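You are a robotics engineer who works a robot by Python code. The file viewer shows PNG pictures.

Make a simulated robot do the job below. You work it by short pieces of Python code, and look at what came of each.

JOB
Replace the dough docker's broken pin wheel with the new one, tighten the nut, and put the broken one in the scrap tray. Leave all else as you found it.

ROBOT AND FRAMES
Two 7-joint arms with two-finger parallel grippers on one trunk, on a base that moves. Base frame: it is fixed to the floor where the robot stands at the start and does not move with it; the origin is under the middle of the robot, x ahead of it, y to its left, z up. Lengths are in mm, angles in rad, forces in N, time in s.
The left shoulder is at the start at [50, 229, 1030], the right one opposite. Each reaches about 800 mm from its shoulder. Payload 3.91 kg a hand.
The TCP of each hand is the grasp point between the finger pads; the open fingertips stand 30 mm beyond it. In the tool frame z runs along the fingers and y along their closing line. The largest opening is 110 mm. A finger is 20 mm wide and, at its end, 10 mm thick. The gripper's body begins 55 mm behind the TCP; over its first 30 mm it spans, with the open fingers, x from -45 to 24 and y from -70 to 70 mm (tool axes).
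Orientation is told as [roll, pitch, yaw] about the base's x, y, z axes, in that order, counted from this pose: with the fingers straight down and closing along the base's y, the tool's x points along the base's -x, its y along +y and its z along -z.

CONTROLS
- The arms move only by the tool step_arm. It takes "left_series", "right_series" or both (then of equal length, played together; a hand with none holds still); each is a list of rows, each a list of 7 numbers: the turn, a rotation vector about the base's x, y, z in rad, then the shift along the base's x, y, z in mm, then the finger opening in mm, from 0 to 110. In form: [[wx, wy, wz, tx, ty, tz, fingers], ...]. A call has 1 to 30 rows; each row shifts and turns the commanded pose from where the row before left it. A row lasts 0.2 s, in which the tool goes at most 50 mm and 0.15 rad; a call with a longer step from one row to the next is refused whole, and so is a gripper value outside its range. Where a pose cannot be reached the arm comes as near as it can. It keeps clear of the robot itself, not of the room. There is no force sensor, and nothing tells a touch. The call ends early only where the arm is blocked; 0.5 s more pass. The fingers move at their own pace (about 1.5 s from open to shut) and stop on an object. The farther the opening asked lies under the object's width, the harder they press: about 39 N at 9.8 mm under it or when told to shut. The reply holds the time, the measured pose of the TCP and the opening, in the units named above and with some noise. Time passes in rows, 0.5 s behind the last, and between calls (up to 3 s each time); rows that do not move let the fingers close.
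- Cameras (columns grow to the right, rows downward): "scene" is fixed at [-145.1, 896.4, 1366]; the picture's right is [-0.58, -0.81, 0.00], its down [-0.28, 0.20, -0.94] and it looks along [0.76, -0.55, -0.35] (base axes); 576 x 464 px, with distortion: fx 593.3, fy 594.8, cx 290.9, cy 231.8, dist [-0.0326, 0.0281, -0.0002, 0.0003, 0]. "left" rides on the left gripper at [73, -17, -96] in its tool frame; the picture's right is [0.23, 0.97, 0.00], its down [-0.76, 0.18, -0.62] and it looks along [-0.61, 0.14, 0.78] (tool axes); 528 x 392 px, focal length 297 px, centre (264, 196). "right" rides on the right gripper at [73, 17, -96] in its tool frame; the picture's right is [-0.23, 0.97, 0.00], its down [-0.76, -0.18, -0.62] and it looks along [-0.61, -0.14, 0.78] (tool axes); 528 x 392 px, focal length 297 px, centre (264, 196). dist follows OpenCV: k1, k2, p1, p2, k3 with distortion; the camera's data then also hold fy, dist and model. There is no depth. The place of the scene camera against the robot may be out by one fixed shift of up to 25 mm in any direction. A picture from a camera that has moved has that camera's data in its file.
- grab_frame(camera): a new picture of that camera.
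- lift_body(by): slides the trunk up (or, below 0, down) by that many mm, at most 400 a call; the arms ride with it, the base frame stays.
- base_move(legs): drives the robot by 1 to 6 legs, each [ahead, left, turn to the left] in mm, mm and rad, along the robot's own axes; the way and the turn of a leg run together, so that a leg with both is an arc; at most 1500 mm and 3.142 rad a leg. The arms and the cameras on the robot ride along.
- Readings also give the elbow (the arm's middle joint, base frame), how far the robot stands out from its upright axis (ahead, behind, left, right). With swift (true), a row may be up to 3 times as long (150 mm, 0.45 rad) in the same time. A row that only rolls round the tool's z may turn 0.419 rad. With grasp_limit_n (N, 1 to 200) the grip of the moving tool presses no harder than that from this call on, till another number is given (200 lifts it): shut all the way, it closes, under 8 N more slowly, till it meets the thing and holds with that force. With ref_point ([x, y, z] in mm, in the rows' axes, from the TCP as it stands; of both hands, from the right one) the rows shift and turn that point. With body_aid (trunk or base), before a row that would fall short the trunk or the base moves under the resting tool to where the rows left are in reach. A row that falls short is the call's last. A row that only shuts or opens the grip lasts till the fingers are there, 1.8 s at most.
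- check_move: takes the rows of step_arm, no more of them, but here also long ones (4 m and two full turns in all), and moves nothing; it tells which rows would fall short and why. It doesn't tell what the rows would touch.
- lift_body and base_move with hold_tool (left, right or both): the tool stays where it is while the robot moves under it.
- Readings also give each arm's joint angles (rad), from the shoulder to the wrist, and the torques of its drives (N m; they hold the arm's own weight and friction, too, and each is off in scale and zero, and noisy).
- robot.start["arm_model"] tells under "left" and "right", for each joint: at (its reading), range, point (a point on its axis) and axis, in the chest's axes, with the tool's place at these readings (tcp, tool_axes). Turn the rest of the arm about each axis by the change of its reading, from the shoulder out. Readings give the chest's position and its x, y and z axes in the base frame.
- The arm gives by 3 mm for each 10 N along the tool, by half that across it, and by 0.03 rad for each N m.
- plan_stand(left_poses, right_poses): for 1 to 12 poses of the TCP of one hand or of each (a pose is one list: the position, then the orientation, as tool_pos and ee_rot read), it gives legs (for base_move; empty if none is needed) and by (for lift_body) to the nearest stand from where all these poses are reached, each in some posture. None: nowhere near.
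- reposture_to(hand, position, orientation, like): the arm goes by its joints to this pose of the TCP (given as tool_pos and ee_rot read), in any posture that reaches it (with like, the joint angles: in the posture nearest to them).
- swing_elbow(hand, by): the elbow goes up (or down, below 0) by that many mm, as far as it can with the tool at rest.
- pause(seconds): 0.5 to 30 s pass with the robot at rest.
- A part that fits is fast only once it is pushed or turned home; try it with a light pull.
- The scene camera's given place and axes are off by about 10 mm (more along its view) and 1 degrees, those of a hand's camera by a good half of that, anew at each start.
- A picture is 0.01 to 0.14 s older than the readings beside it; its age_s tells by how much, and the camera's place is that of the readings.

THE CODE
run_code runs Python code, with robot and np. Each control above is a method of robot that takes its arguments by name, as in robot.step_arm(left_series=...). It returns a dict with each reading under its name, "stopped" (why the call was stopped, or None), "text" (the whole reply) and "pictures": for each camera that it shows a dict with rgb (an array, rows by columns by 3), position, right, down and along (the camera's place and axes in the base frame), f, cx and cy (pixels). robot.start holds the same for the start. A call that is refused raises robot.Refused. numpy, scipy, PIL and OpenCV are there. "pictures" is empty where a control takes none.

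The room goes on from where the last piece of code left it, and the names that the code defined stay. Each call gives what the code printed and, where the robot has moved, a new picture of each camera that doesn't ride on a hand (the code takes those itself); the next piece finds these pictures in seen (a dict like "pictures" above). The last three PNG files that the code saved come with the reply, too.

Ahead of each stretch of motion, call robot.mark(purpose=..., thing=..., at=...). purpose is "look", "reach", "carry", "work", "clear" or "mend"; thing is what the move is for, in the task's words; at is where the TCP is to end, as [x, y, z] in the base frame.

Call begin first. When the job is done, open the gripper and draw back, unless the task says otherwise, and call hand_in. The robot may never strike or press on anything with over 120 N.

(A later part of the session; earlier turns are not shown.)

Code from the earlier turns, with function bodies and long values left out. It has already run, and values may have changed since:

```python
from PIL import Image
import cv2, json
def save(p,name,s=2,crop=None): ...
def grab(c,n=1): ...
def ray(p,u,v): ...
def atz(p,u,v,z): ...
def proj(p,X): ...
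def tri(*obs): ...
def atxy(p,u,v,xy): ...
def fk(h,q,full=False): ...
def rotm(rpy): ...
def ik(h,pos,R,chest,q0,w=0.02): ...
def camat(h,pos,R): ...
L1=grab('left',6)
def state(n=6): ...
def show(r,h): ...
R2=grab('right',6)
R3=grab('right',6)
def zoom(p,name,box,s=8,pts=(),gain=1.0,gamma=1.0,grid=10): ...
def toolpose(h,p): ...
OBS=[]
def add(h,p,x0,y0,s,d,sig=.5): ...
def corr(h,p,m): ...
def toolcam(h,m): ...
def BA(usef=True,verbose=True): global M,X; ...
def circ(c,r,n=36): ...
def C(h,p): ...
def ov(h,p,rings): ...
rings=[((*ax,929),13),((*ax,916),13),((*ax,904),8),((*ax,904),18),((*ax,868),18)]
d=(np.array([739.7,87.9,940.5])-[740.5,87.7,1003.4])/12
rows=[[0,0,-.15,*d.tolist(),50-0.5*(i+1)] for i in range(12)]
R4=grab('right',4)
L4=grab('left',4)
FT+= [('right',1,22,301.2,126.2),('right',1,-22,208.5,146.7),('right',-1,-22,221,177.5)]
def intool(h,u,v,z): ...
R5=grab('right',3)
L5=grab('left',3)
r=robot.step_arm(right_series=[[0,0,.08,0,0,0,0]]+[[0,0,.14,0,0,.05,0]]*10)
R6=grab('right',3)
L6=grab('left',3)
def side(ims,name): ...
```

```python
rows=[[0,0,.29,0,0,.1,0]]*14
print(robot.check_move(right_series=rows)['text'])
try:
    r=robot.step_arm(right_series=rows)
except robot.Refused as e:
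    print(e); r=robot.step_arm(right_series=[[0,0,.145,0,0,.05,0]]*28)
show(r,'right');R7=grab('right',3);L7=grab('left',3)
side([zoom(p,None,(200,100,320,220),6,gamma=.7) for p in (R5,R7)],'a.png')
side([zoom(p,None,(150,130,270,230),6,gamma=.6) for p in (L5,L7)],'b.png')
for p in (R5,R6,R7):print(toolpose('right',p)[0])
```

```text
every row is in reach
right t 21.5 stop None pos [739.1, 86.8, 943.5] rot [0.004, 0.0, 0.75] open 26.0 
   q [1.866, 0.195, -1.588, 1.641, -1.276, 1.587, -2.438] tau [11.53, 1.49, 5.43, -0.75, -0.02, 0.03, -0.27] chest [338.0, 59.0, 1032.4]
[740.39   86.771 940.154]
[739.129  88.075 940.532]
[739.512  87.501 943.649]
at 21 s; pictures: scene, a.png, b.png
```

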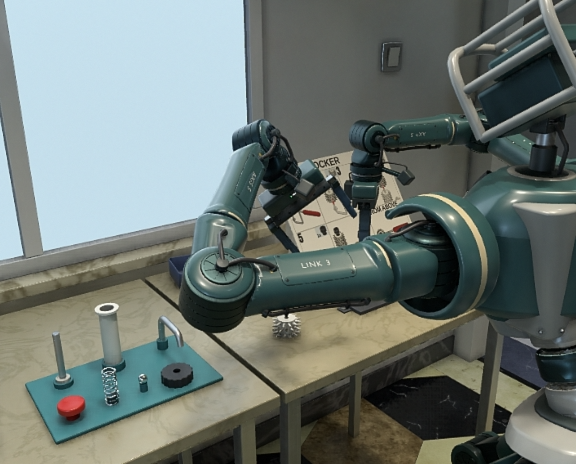

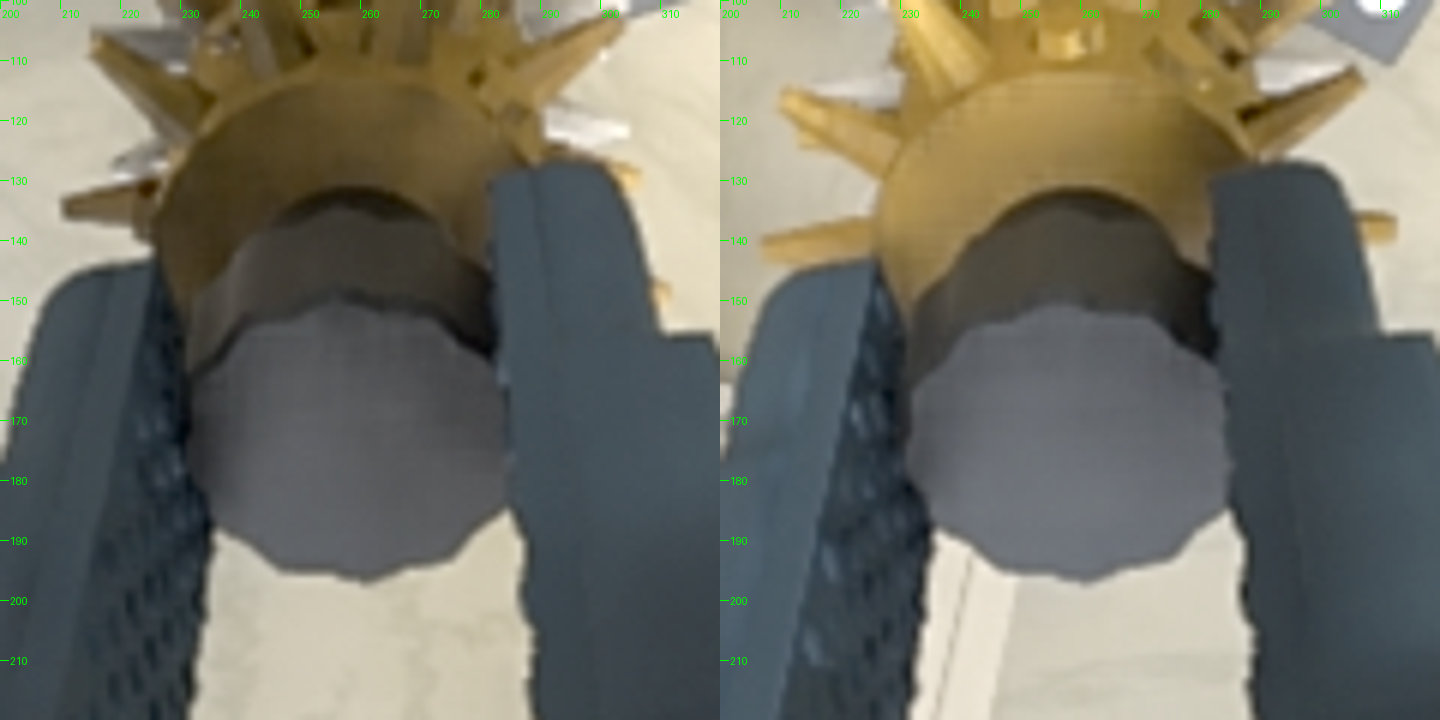

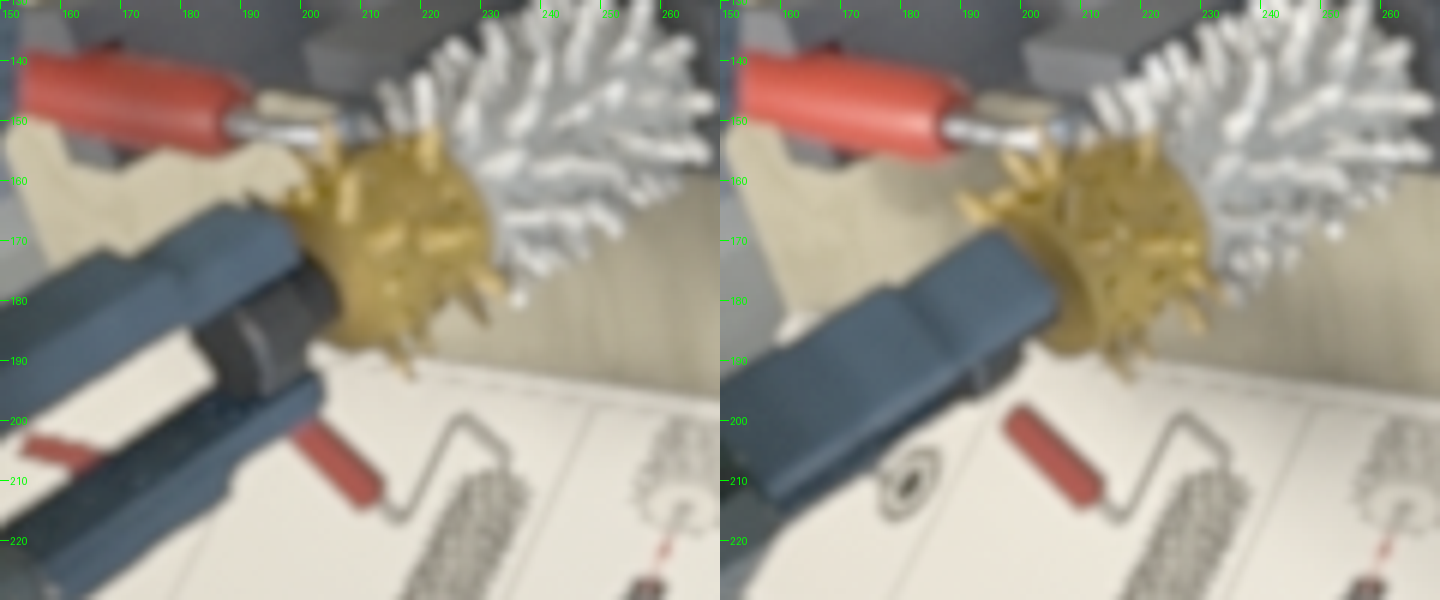

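```python
r=robot.step_arm(right_series=[[0,0,.21,0,0,1.0,0],[0,0,.21,0,0,1.5,0]])
show(r,'right');R8=grab('right',3);L8=grab('left',3)
side([zoom(p,None,(200,100,320,220),6,gamma=.7) for p in (R7,R8)],'a.png')
side([zoom(p,None,(150,120,290,230),5,gamma=.6) for p in (L7,L8)],'b.png')
print(toolpose('right',R8)[0])
def shift(a,b,box):
    A=cv2.cvtColor(a['rgb'],cv2.COLOR_RGB2GRAY).astype(np.float32);B=cv2.cvtColor(b['rgb'],cv2.COLOR_RGB2GRAY).astype(np.float32)
    x0,y0,x1,y1=box;W=np.array([[1,0,x0],[0,1,y0]],np.float32)
    try: c,W=cv2.findTransformECC(A[y0:y1,x0:x1],B,W,cv2.MOTION_TRANSLATION,(3,100,1e-5),None,1)
    except Exception as e: return None
    return np.round([W[0,2]-x0,W[1,2]-y0,c],2)
for p in (L4,L5,L6,L7,L8): print('handle',shift(L1,p,(165,136,200,157)),'plate',shift(L1,p,(275,105,310,170)))
```

```text
right t 22.3 stop None pos [738.6, 88.0, 946.6] rot [0.005, -0.007, 1.167] open 26.0 
   q [1.852, 0.195, -1.562, 1.641, -1.288, 1.606, -2.85] tau [10.65, 1.3, 5.87, -0.58, 0.01, -0.02, -0.33] chest [338.0, 59.0, 1031.9]
[739.328  87.91  946.197]
handle [-0.62 -0.97  0.81] plate [-0.06 -0.36  0.98]
handle [-0.65 -0.95  0.81] plate [-0.12 -0.32  0.98]
handle [-0.73 -0.69  0.87] plate [-0.18 -0.28  0.99]
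handle [-0.08  0.08  0.96] plate [-0.04 -0.33  0.99]
handle [-1.13  0.63  0.95] plate [-0.11 -0.42  0.99]
at 22 s; pictures: scene, a.png, b.png
```

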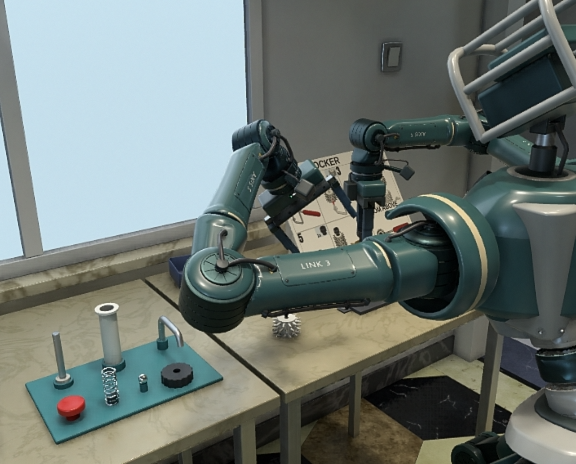

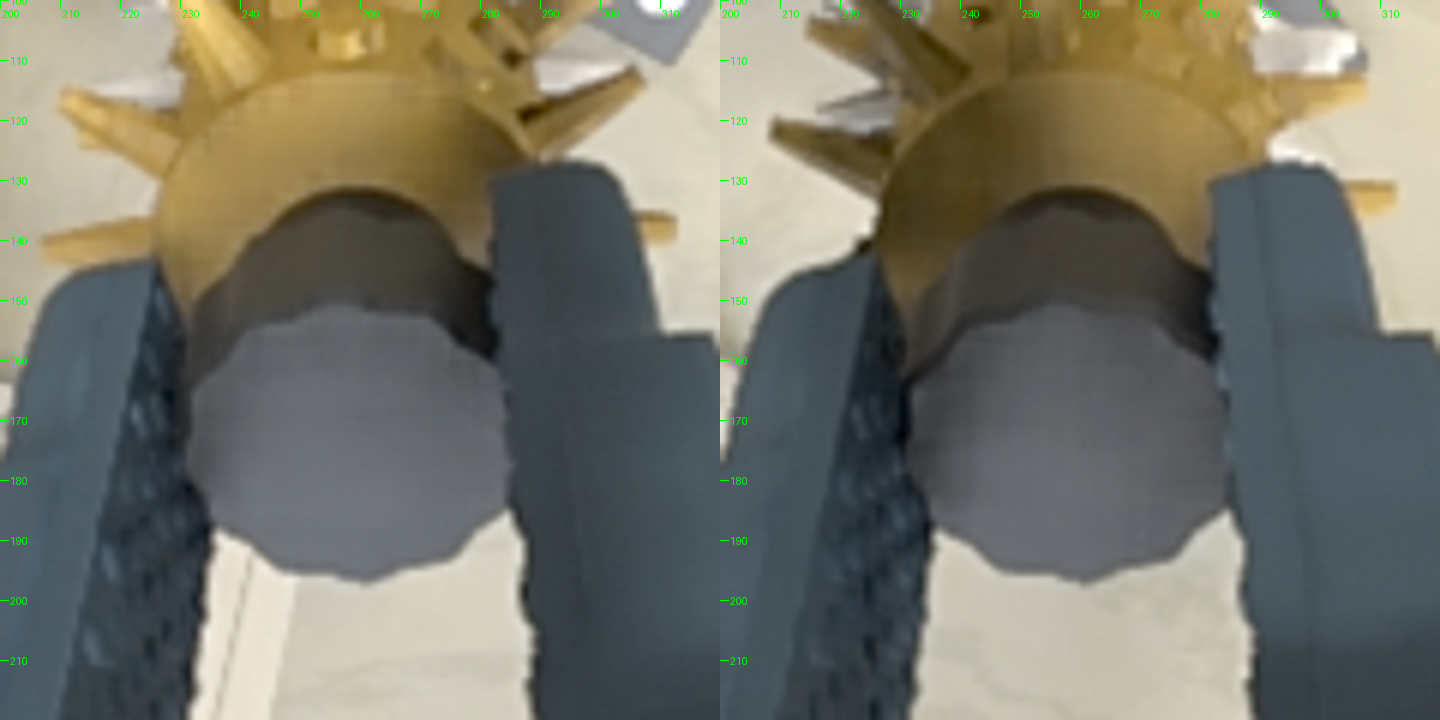

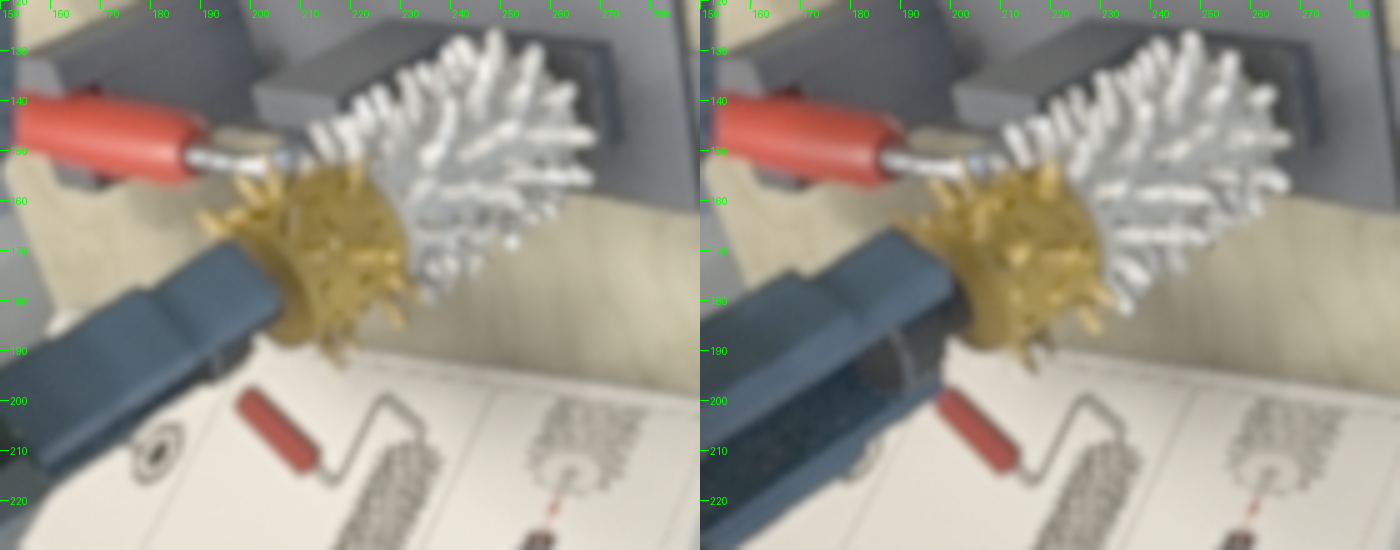

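```python
robot.mark(purpose='work',thing='nut (unscrew)',at=[740,88,944])
rows=[[0,0,0,0,0,-3,0],[0,0,0,0,0,0,38]]+[[0,0,-.41,0,0,0,38]]*15
print(robot.check_move(right_series=rows)['text'])
r=robot.step_arm(right_series=rows);show(r,'right');R9=grab('right',3);L9=grab('left',3)
side([zoom(p,None,(200,100,320,220),6,gamma=.7) for p in (R4,R9)],'a.png')
side([zoom(p,None,(150,120,290,230),5,gamma=.6) for p in (L4,L9)],'b.png')
print(toolpose('right',R9)[0],shift(L4,L9,(165,136,200,157)),shift(L4,L9,(275,105,310,170)))
```

```text
every row is in reach
right t 26.3 stop None pos [739.0, 88.7, 944.6] rot [-0.001, -0.004, 1.3] open 37.6 
   q [2.559, -0.133, -2.396, 1.644, -0.356, 0.998, 2.749] tau [7.32, 5.3, 0.66, -3.86, 0.0, -0.02, -0.26] chest [337.9, 59.0, 1031.9]
[738.503  88.51  943.217] [ 0.21 -0.08  0.98] [-0.04  0.02  1.  ]
at 26 s; pictures: scene, a.png, b.png
```

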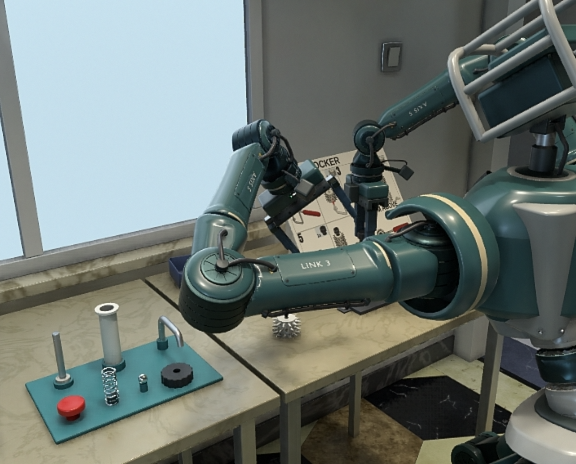

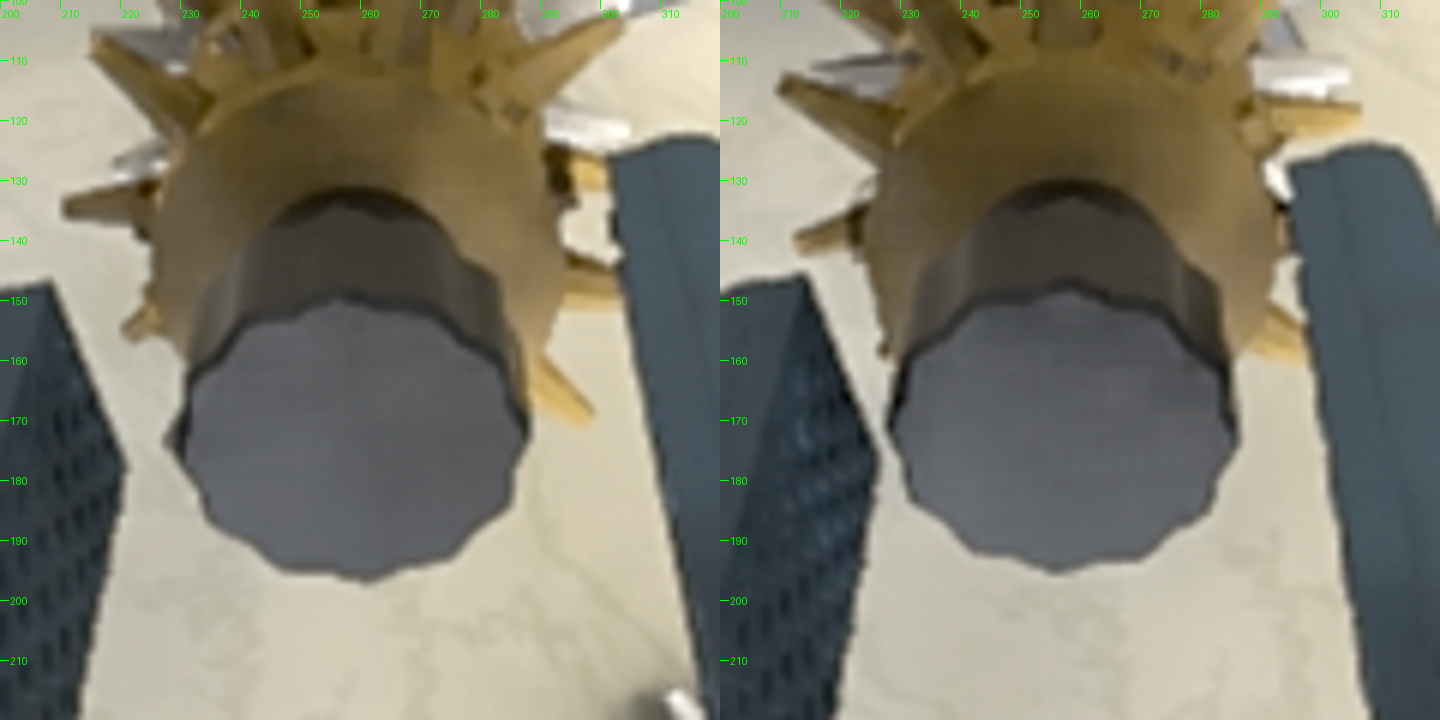

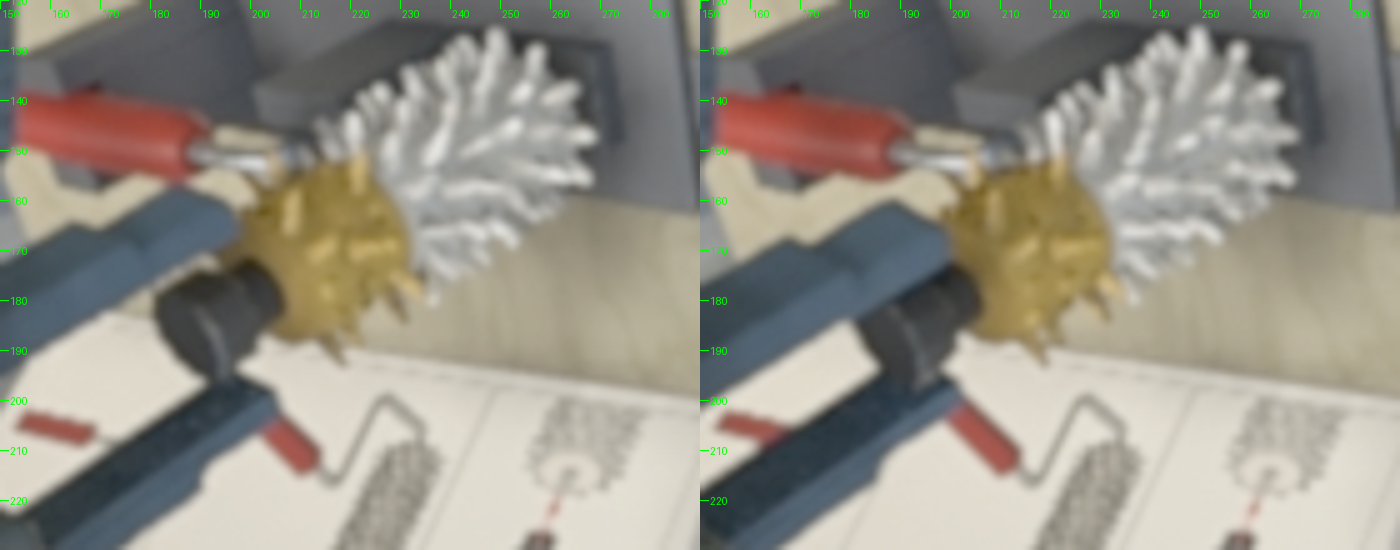

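```python
rows=[[0,0,0,0,0,-.7,0]]+[[0,0,.3844,0,0,.08,0]]*14+[[0,0,.3844,0,0,1.2,0]]*2
r=robot.step_arm(right_series=rows);show(r,'right');R10=grab('right',3);L10=grab('left',3)
side([zoom(p,None,(200,100,320,220),6,gamma=.7) for p in (R8,R10)],'a.png')
side([zoom(p,None,(150,120,290,230),5,gamma=.6) for p in (L8,L10)],'b.png')
print(toolpose('right',R10)[0],shift(L8,L10,(165,136,200,157)),shift(L7,L10,(165,136,200,157)),shift(L4,L10,(275,105,310,170)))
```

```text
right t 30.4 stop None pos [739.6, 87.4, 945.5] rot [0.003, -0.004, 1.168] open 26.1 
   q [1.838, 0.194, -1.546, 1.637, -1.302, 1.623, -2.848] tau [10.86, 1.18, 5.98, -0.44, 0.17, 0.01, -0.32] chest [339.4, 57.9, 1031.5]
[739.168  88.14  945.396] [ 1.   -0.88  0.99] [ 0.11 -0.26  0.98] [-0.02 -0.09  0.99]
at 30 s; pictures: scene, a.png, b.png
```

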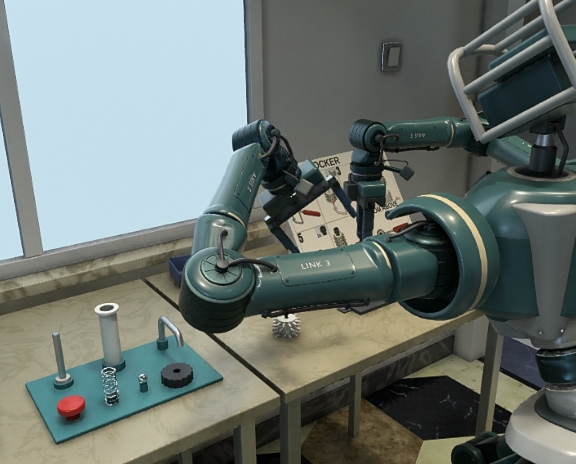

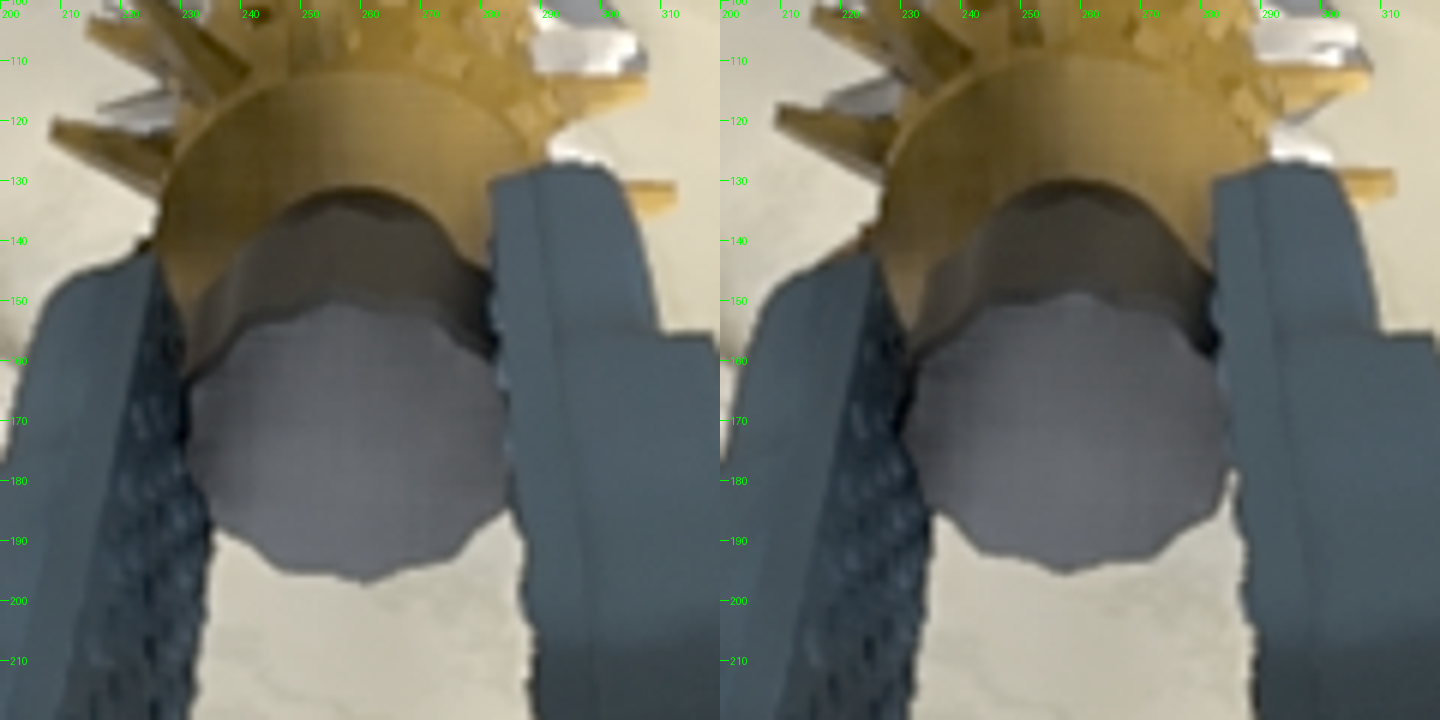

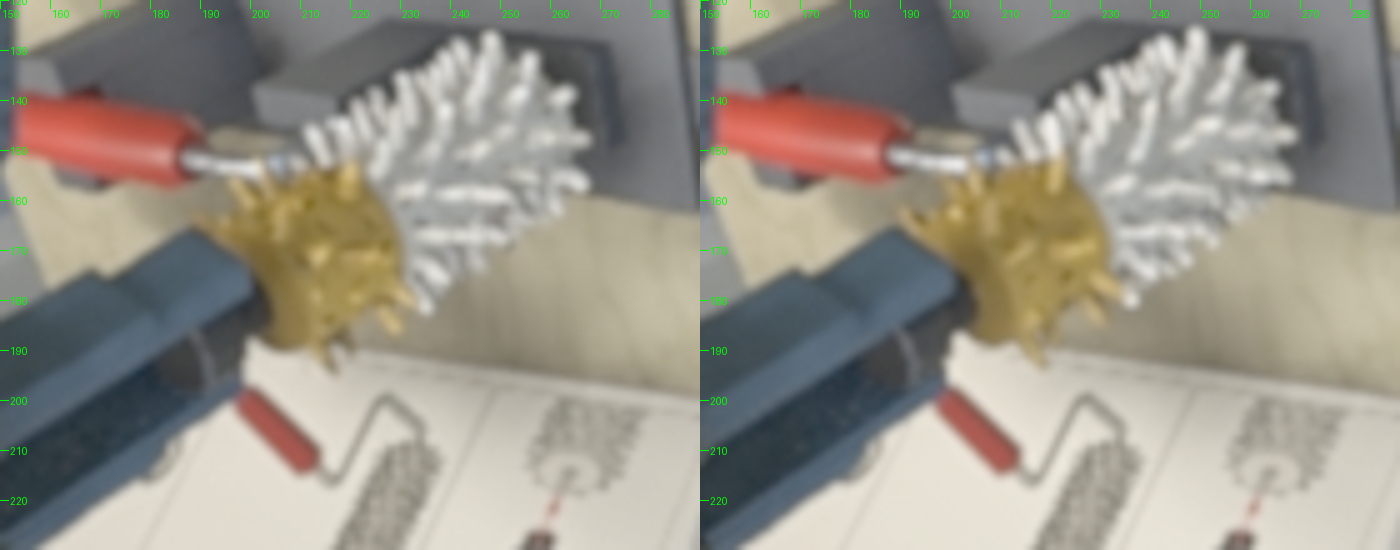

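```python
r=robot.step_arm(right_series=[[0,0,0,0,0,3,0]]);show(r,'right');R11=grab('right',3);L11=grab('left',3)
side([zoom(p,None,(200,100,320,220),6,gamma=.7) for p in (R10,R11)],'a.png')
side([zoom(p,None,(150,120,290,230),5,gamma=.6) for p in (L10,L11)],'b.png')
print(toolpose('right',R11)[0],shift(L10,L11,(165,136,200,157)),shift(L10,L11,(235,125,265,175)),shift(L10,L11,(275,105,310,170)))
```

```text
right t 30.9 stop None pos [740.8, 87.4, 947.6] rot [0.004, -0.007, 1.166] open 26.1 
   q [1.841, 0.195, -1.543, 1.641, -1.299, 1.625, -2.847] tau [11.36, 0.7, 5.76, -1.05, 0.24, 0.23, -0.33] chest [339.4, 57.9, 1031.5]
[738.877  86.421 947.934] [-1.08  0.45  0.98] [-1.21  0.58  0.91] [0.04 0.01 1.  ]
at 31 s; pictures: scene, a.png, b.png
```

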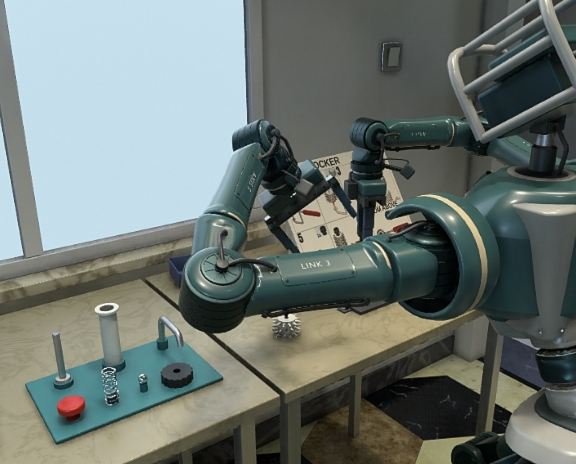

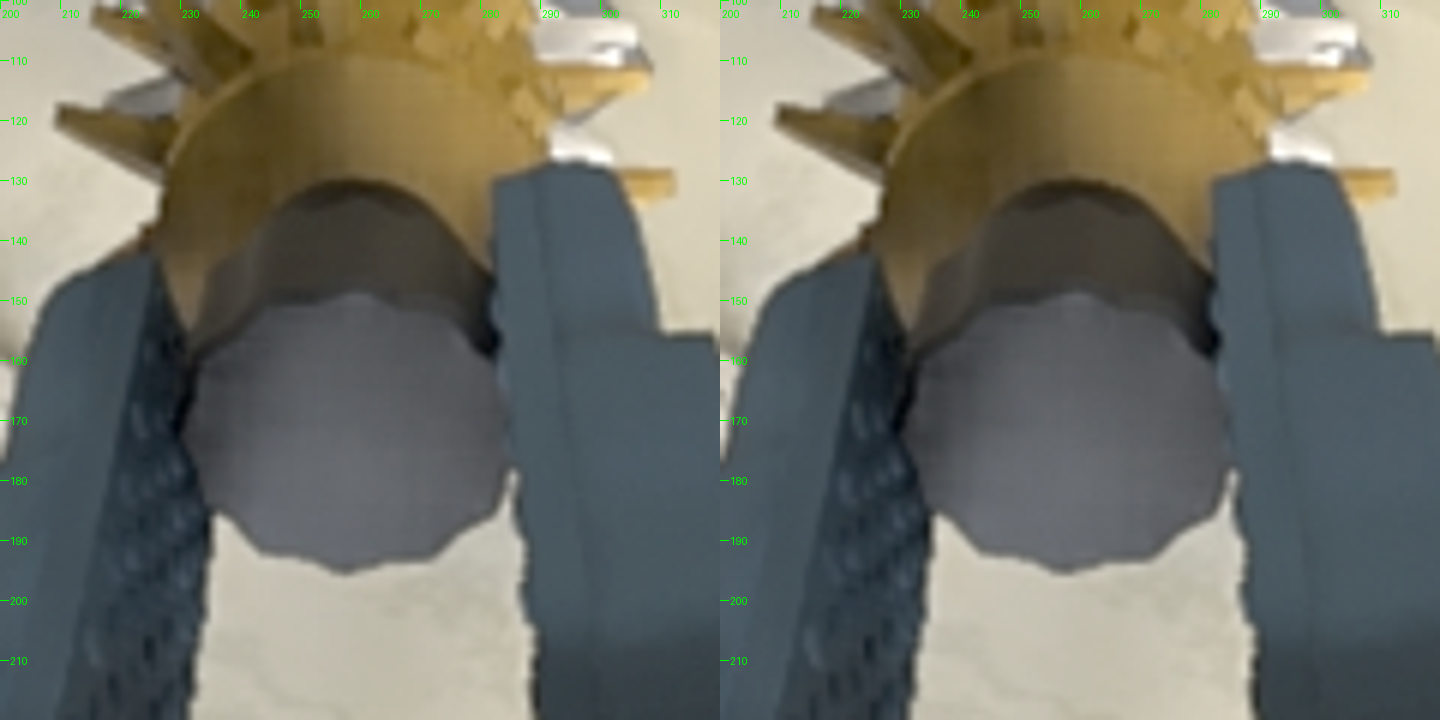

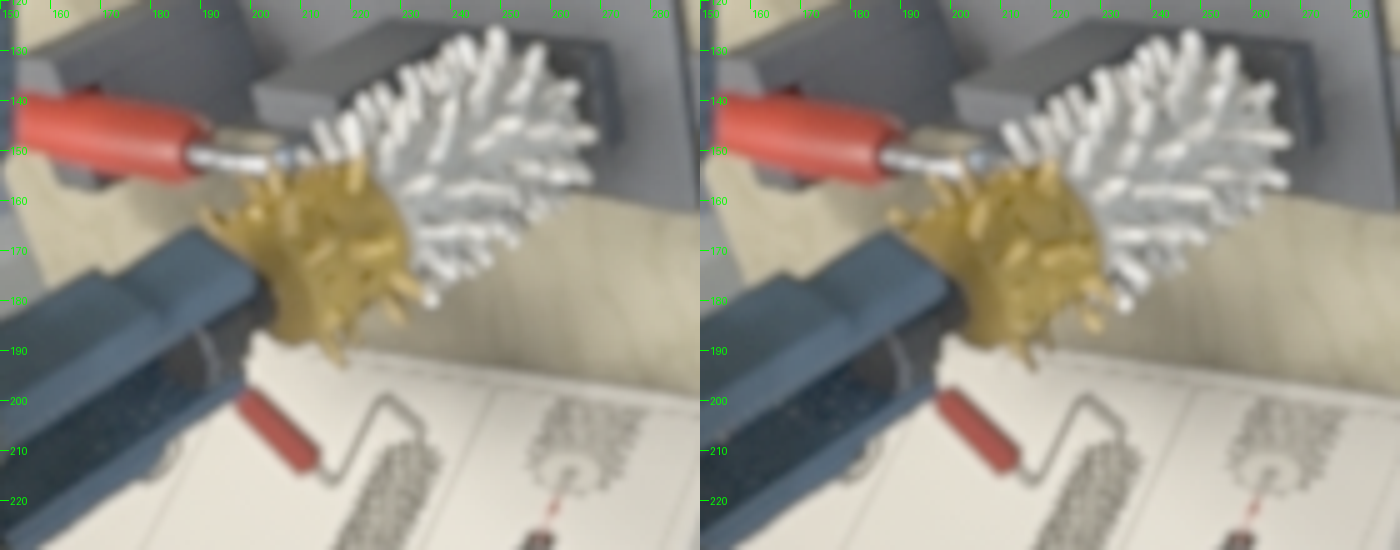

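```python
def relook(Ra,La):
    Rn=grab('right',3);Ln=grab('left',3)
    side([zoom(p,None,(200,95,320,215),6,gamma=.7) for p in (Ra,Rn)],'a.png')
    side([zoom(p,None,(150,120,290,230),5,gamma=.6) for p in (La,Ln)],'b.png')
    print(toolpose('right',Rn)[0],'handle',shift(La,Ln,(165,136,200,157)),'wheels',shift(La,Ln,(235,125,265,175)),'plate',shift(La,Ln,(275,105,310,170)))
    return Rn,Ln
r=robot.step_arm(right_series=[[0,0,0,0,0,-4.4,0],[0,0,0,0,0,0,38]]+[[0,0,-.41,0,0,0,38]]*15);show(r,'right')
R12=grab('right',3);L12=grab('left',3);print(shift(L9,L12,(165,136,200,157)),shift(R9,R12,(235,160,280,200)))
rows=[[0,0,0,0,0,0,0]]+[[0,0,.3844,0,0,.1,0]]*14+[[0,0,.3844,0,0,2.2,0]]*2
r=robot.step_arm(right_series=rows);show(r,'right')
R13,L13=relook(R11,L11)
side([zoom(p,None,(200,95,320,215),6,gamma=.7) for p in (R9,R12)],'c.png')
```

```text
right t 34.8 stop None pos [739.4, 87.6, 944.9] rot [-0.004, -0.001, 1.297] open 38.0 
   q [2.55, -0.117, -2.382, 1.648, -0.384, 1.004, 2.772] tau [7.37, 5.16, 1.24, -3.93, 0.03, 0.05, -0.37] chest [339.1, 59.3, 1033.8]
[-0.28  0.15  0.99] [-0.36  1.08  0.98]
Traceback (most recent call last):
  File "code23", line 11, in <module>
    r=robot.step_arm(right_series=rows);show(r,'right')
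Refused: row 16 steps farther than a row can; nothing moved
at 35 s; pictures: scene
```

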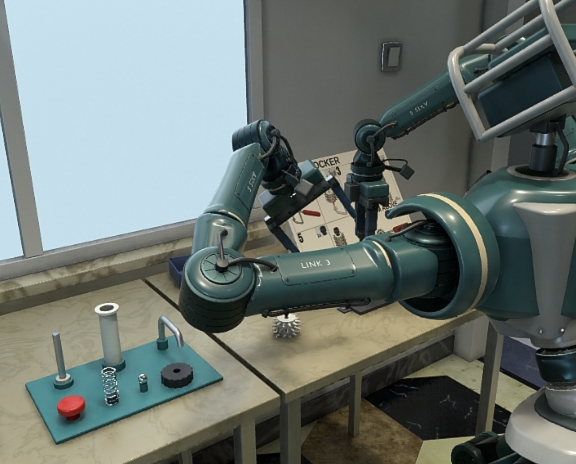

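```python
rows=[[0,0,0,0,0,0,0]]+[[0,0,.3844,0,0,.1,0]]*13+[[0,0,.3844,0,0,1.5,0]]*3
r=robot.step_arm(right_series=rows);show(r,'right')
R13,L13=relook(R11,L11)
side([zoom(p,None,(200,95,320,215),6,gamma=.7) for p in (R9,R12)],'c.png')
```

```text
right t 39.1 stop None pos [739.6, 86.8, 949.1] rot [0.0, -0.008, 1.171] open 25.5 
   q [1.845, 0.197, -1.541, 1.639, -1.299, 1.625, -2.854] tau [11.09, 1.12, 5.61, -1.02, 0.08, 0.15, -0.33] chest [339.3, 59.6, 1031.4]
[739.281  88.057 949.369] handle [0.26 0.33 0.99] wheels [0.54 0.62 0.95] plate [-0.01  0.02  1.  ]
at 39 s; pictures: scene, a.png, b.png, c.png
```

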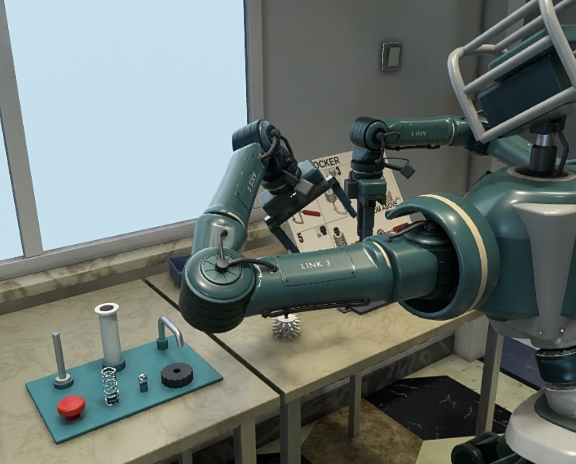

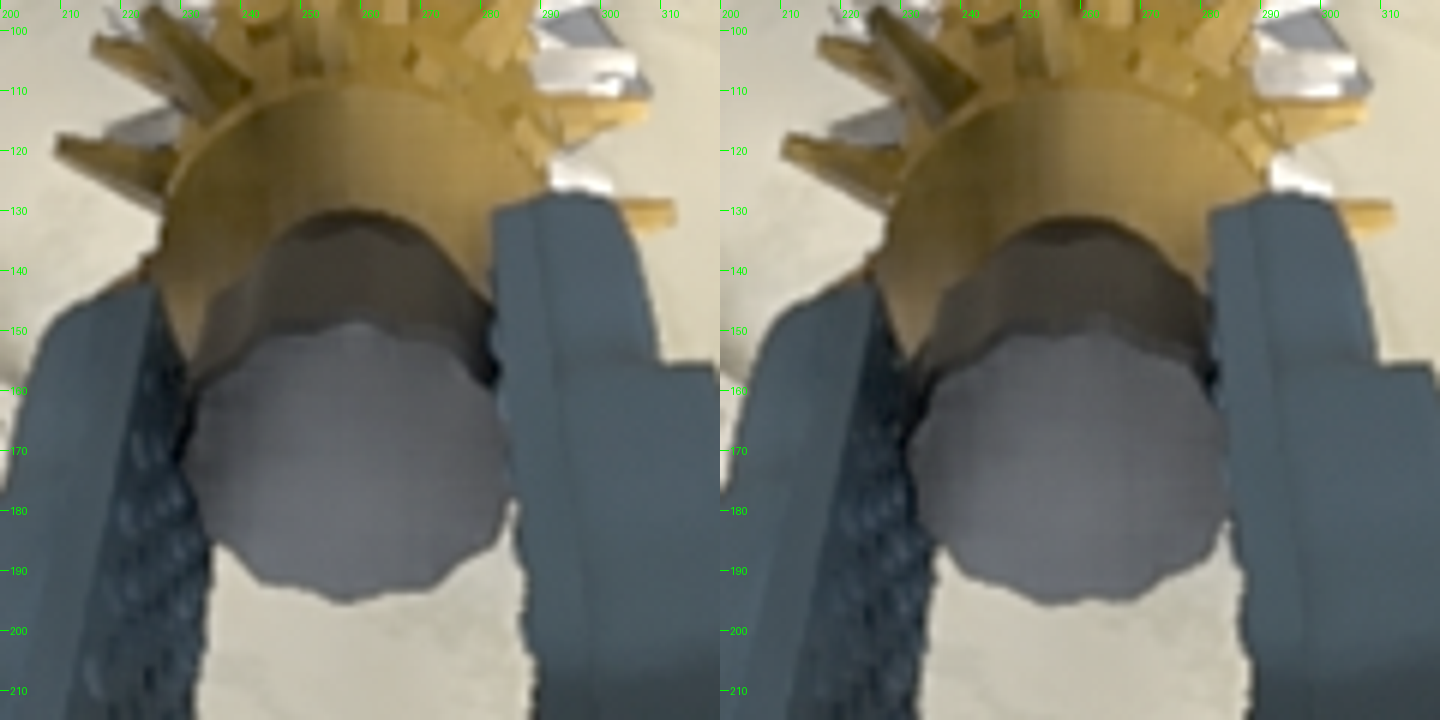

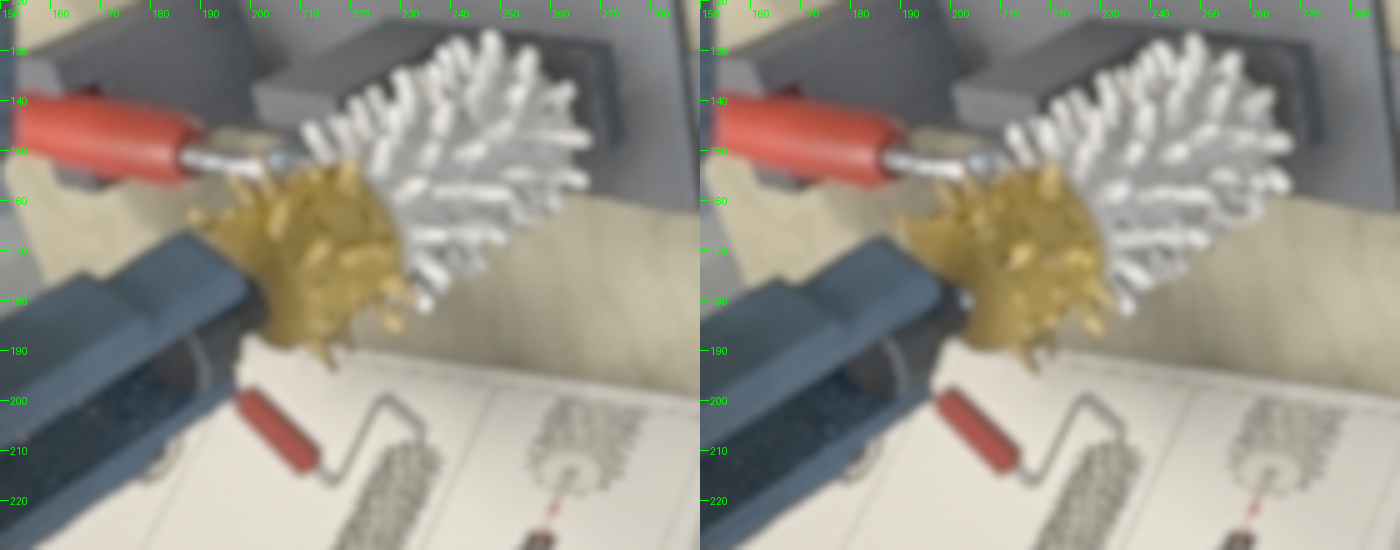

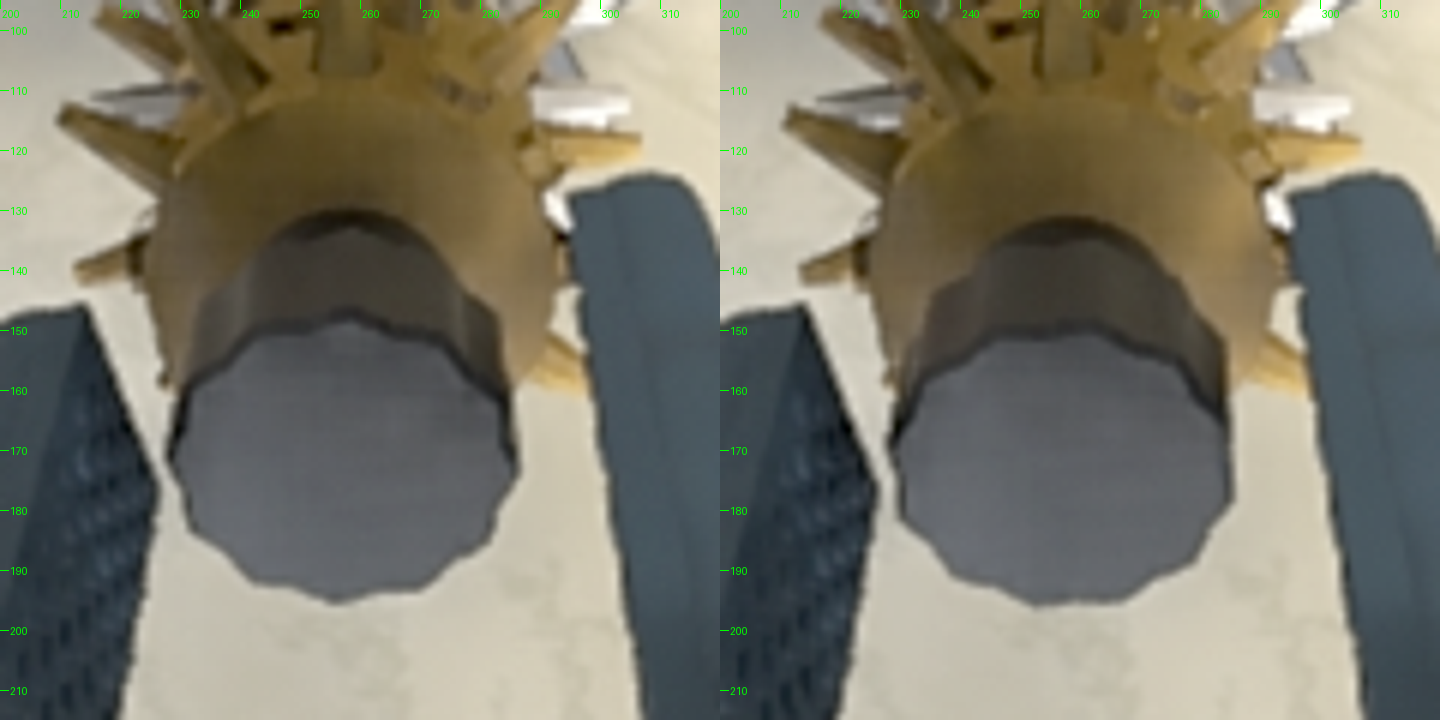

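```python
def stroke(down,lift=1.2):
    r=robot.step_arm(right_series=[[0,0,0,0,0,-down,0],[0,0,0,0,0,0,38]]+[[0,0,-.41,0,0,0,38]]*15);show(r,'right')
    Ra=grab('right',3);La=grab('left',3);print('seated?',shift(L9,La,(165,136,200,157)),'nut in hand',shift(R9,Ra,(235,160,280,200)))
    r=robot.step_arm(right_series=[[0,0,0,0,0,0,0]]+[[0,0,.3844,0,0,.1,0]]*13+[[0,0,.3844,0,0,lift,0]]*3);show(r,'right')
    return Ra,La
R14,L14=stroke(4.4)
R15,L15=relook(R13,L13)
print('vs seated',shift(L10,L15,(165,136,200,157)))
```

```text
right t 43.2 stop None pos [738.8, 88.4, 946.5] rot [-0.005, -0.002, 1.296] open 37.4 
   q [2.541, -0.108, -2.367, 1.641, -0.401, 1.018, 2.787] tau [7.79, 5.01, 1.26, -3.55, 0.0, -0.01, -0.34] chest [339.2, 59.6, 1031.6]
seated? [0.   0.24 0.98] nut in hand [-1.44  1.04  0.96]
right t 47.5 stop None pos [739.5, 87.6, 949.3] rot [0.008, -0.01, 1.172] open 25.3 
   q [1.833, 0.195, -1.525, 1.634, -1.304, 1.639, -2.852] tau [10.74, 1.2, 5.73, -0.83, 0.12, 0.07, -0.31] chest [339.3, 59.5, 1031.2]
[739.912  87.271 950.154] handle [ 0.24 -0.19  0.99] wheels [ 0.08 -0.14  0.97] plate [ 0.05 -0.06  1.  ]
vs seated [-0.58  0.59  0.98]
at 48 s; pictures: scene, a.png, b.png
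```

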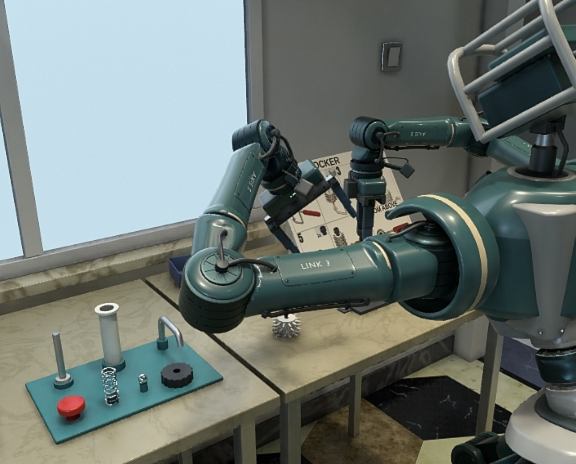

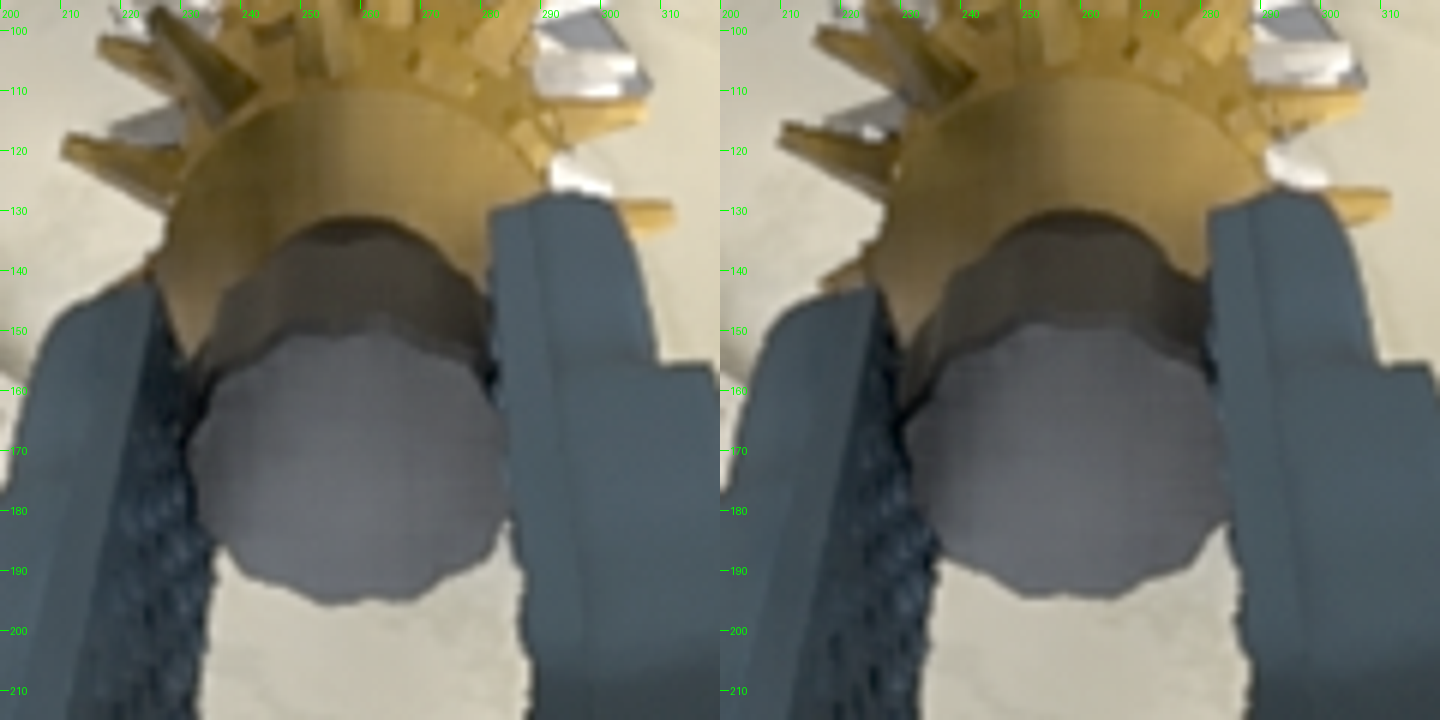

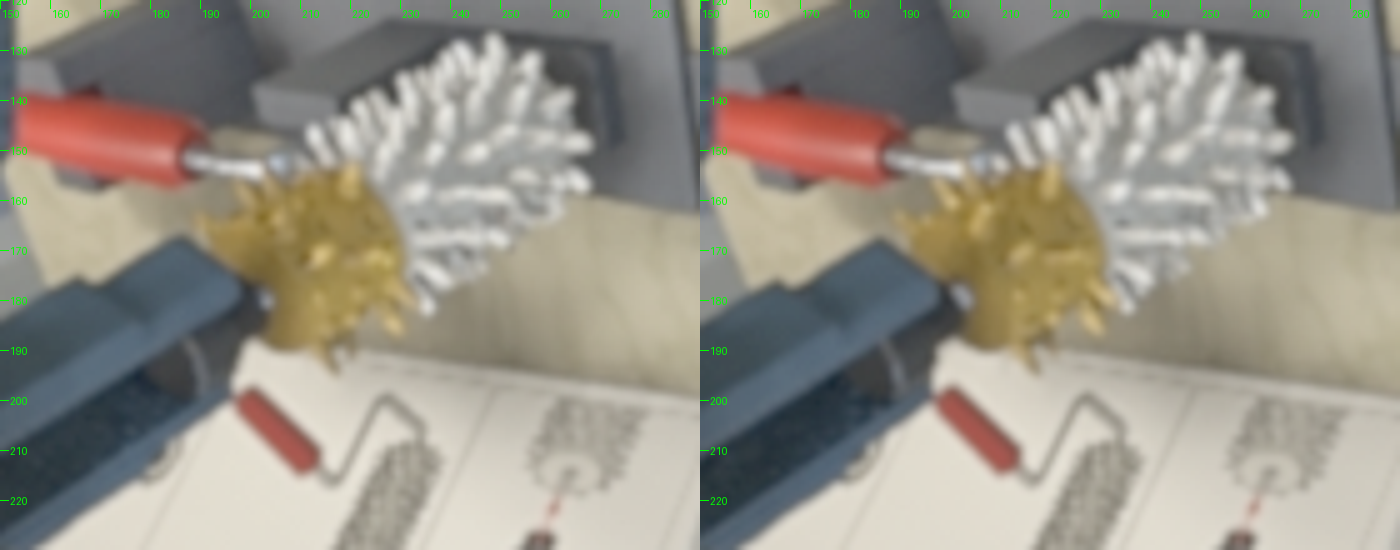

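```python
R16,L16=stroke(3.7)
R17,L17=relook(R15,L15)
print('vs seated',shift(L10,L17,(165,136,200,157)))
side([zoom(p,None,(165,150,235,210),10,gamma=.6) for p in (L9,L16)],'c.png')
```

```text
right t 51.6 stop None pos [739.5, 88.7, 947.5] rot [-0.002, -0.002, 1.3] open 38.2 
   q [2.525, -0.091, -2.347, 1.639, -0.436, 1.03, 2.808] tau [7.62, 4.97, 1.67, -3.67, 0.0, 0.05, -0.34] chest [339.3, 59.5, 1031.9]
seated? [-0.29  0.12  0.99] nut in hand [ 0.61 -1.01  0.97]
right t 56.1 stop None pos [738.1, 86.7, 950.6] rot [0.002, -0.001, 1.166] open 26.1 
   q [1.822, 0.192, -1.52, 1.637, -1.316, 1.651, -2.841] tau [10.57, 0.51, 4.98, -0.66, 0.13, -0.09, -0.27] chest [339.3, 58.1, 1035.5]
[738.107  87.754 951.644] handle [ 0.33 -0.85  0.98] wheels [ 0.4  -1.39  0.92] plate [-0.1   0.07  1.  ]
vs seated [-0.12 -0.19  0.99]
at 56 s; pictures: scene, a.png, b.png, c.png
```

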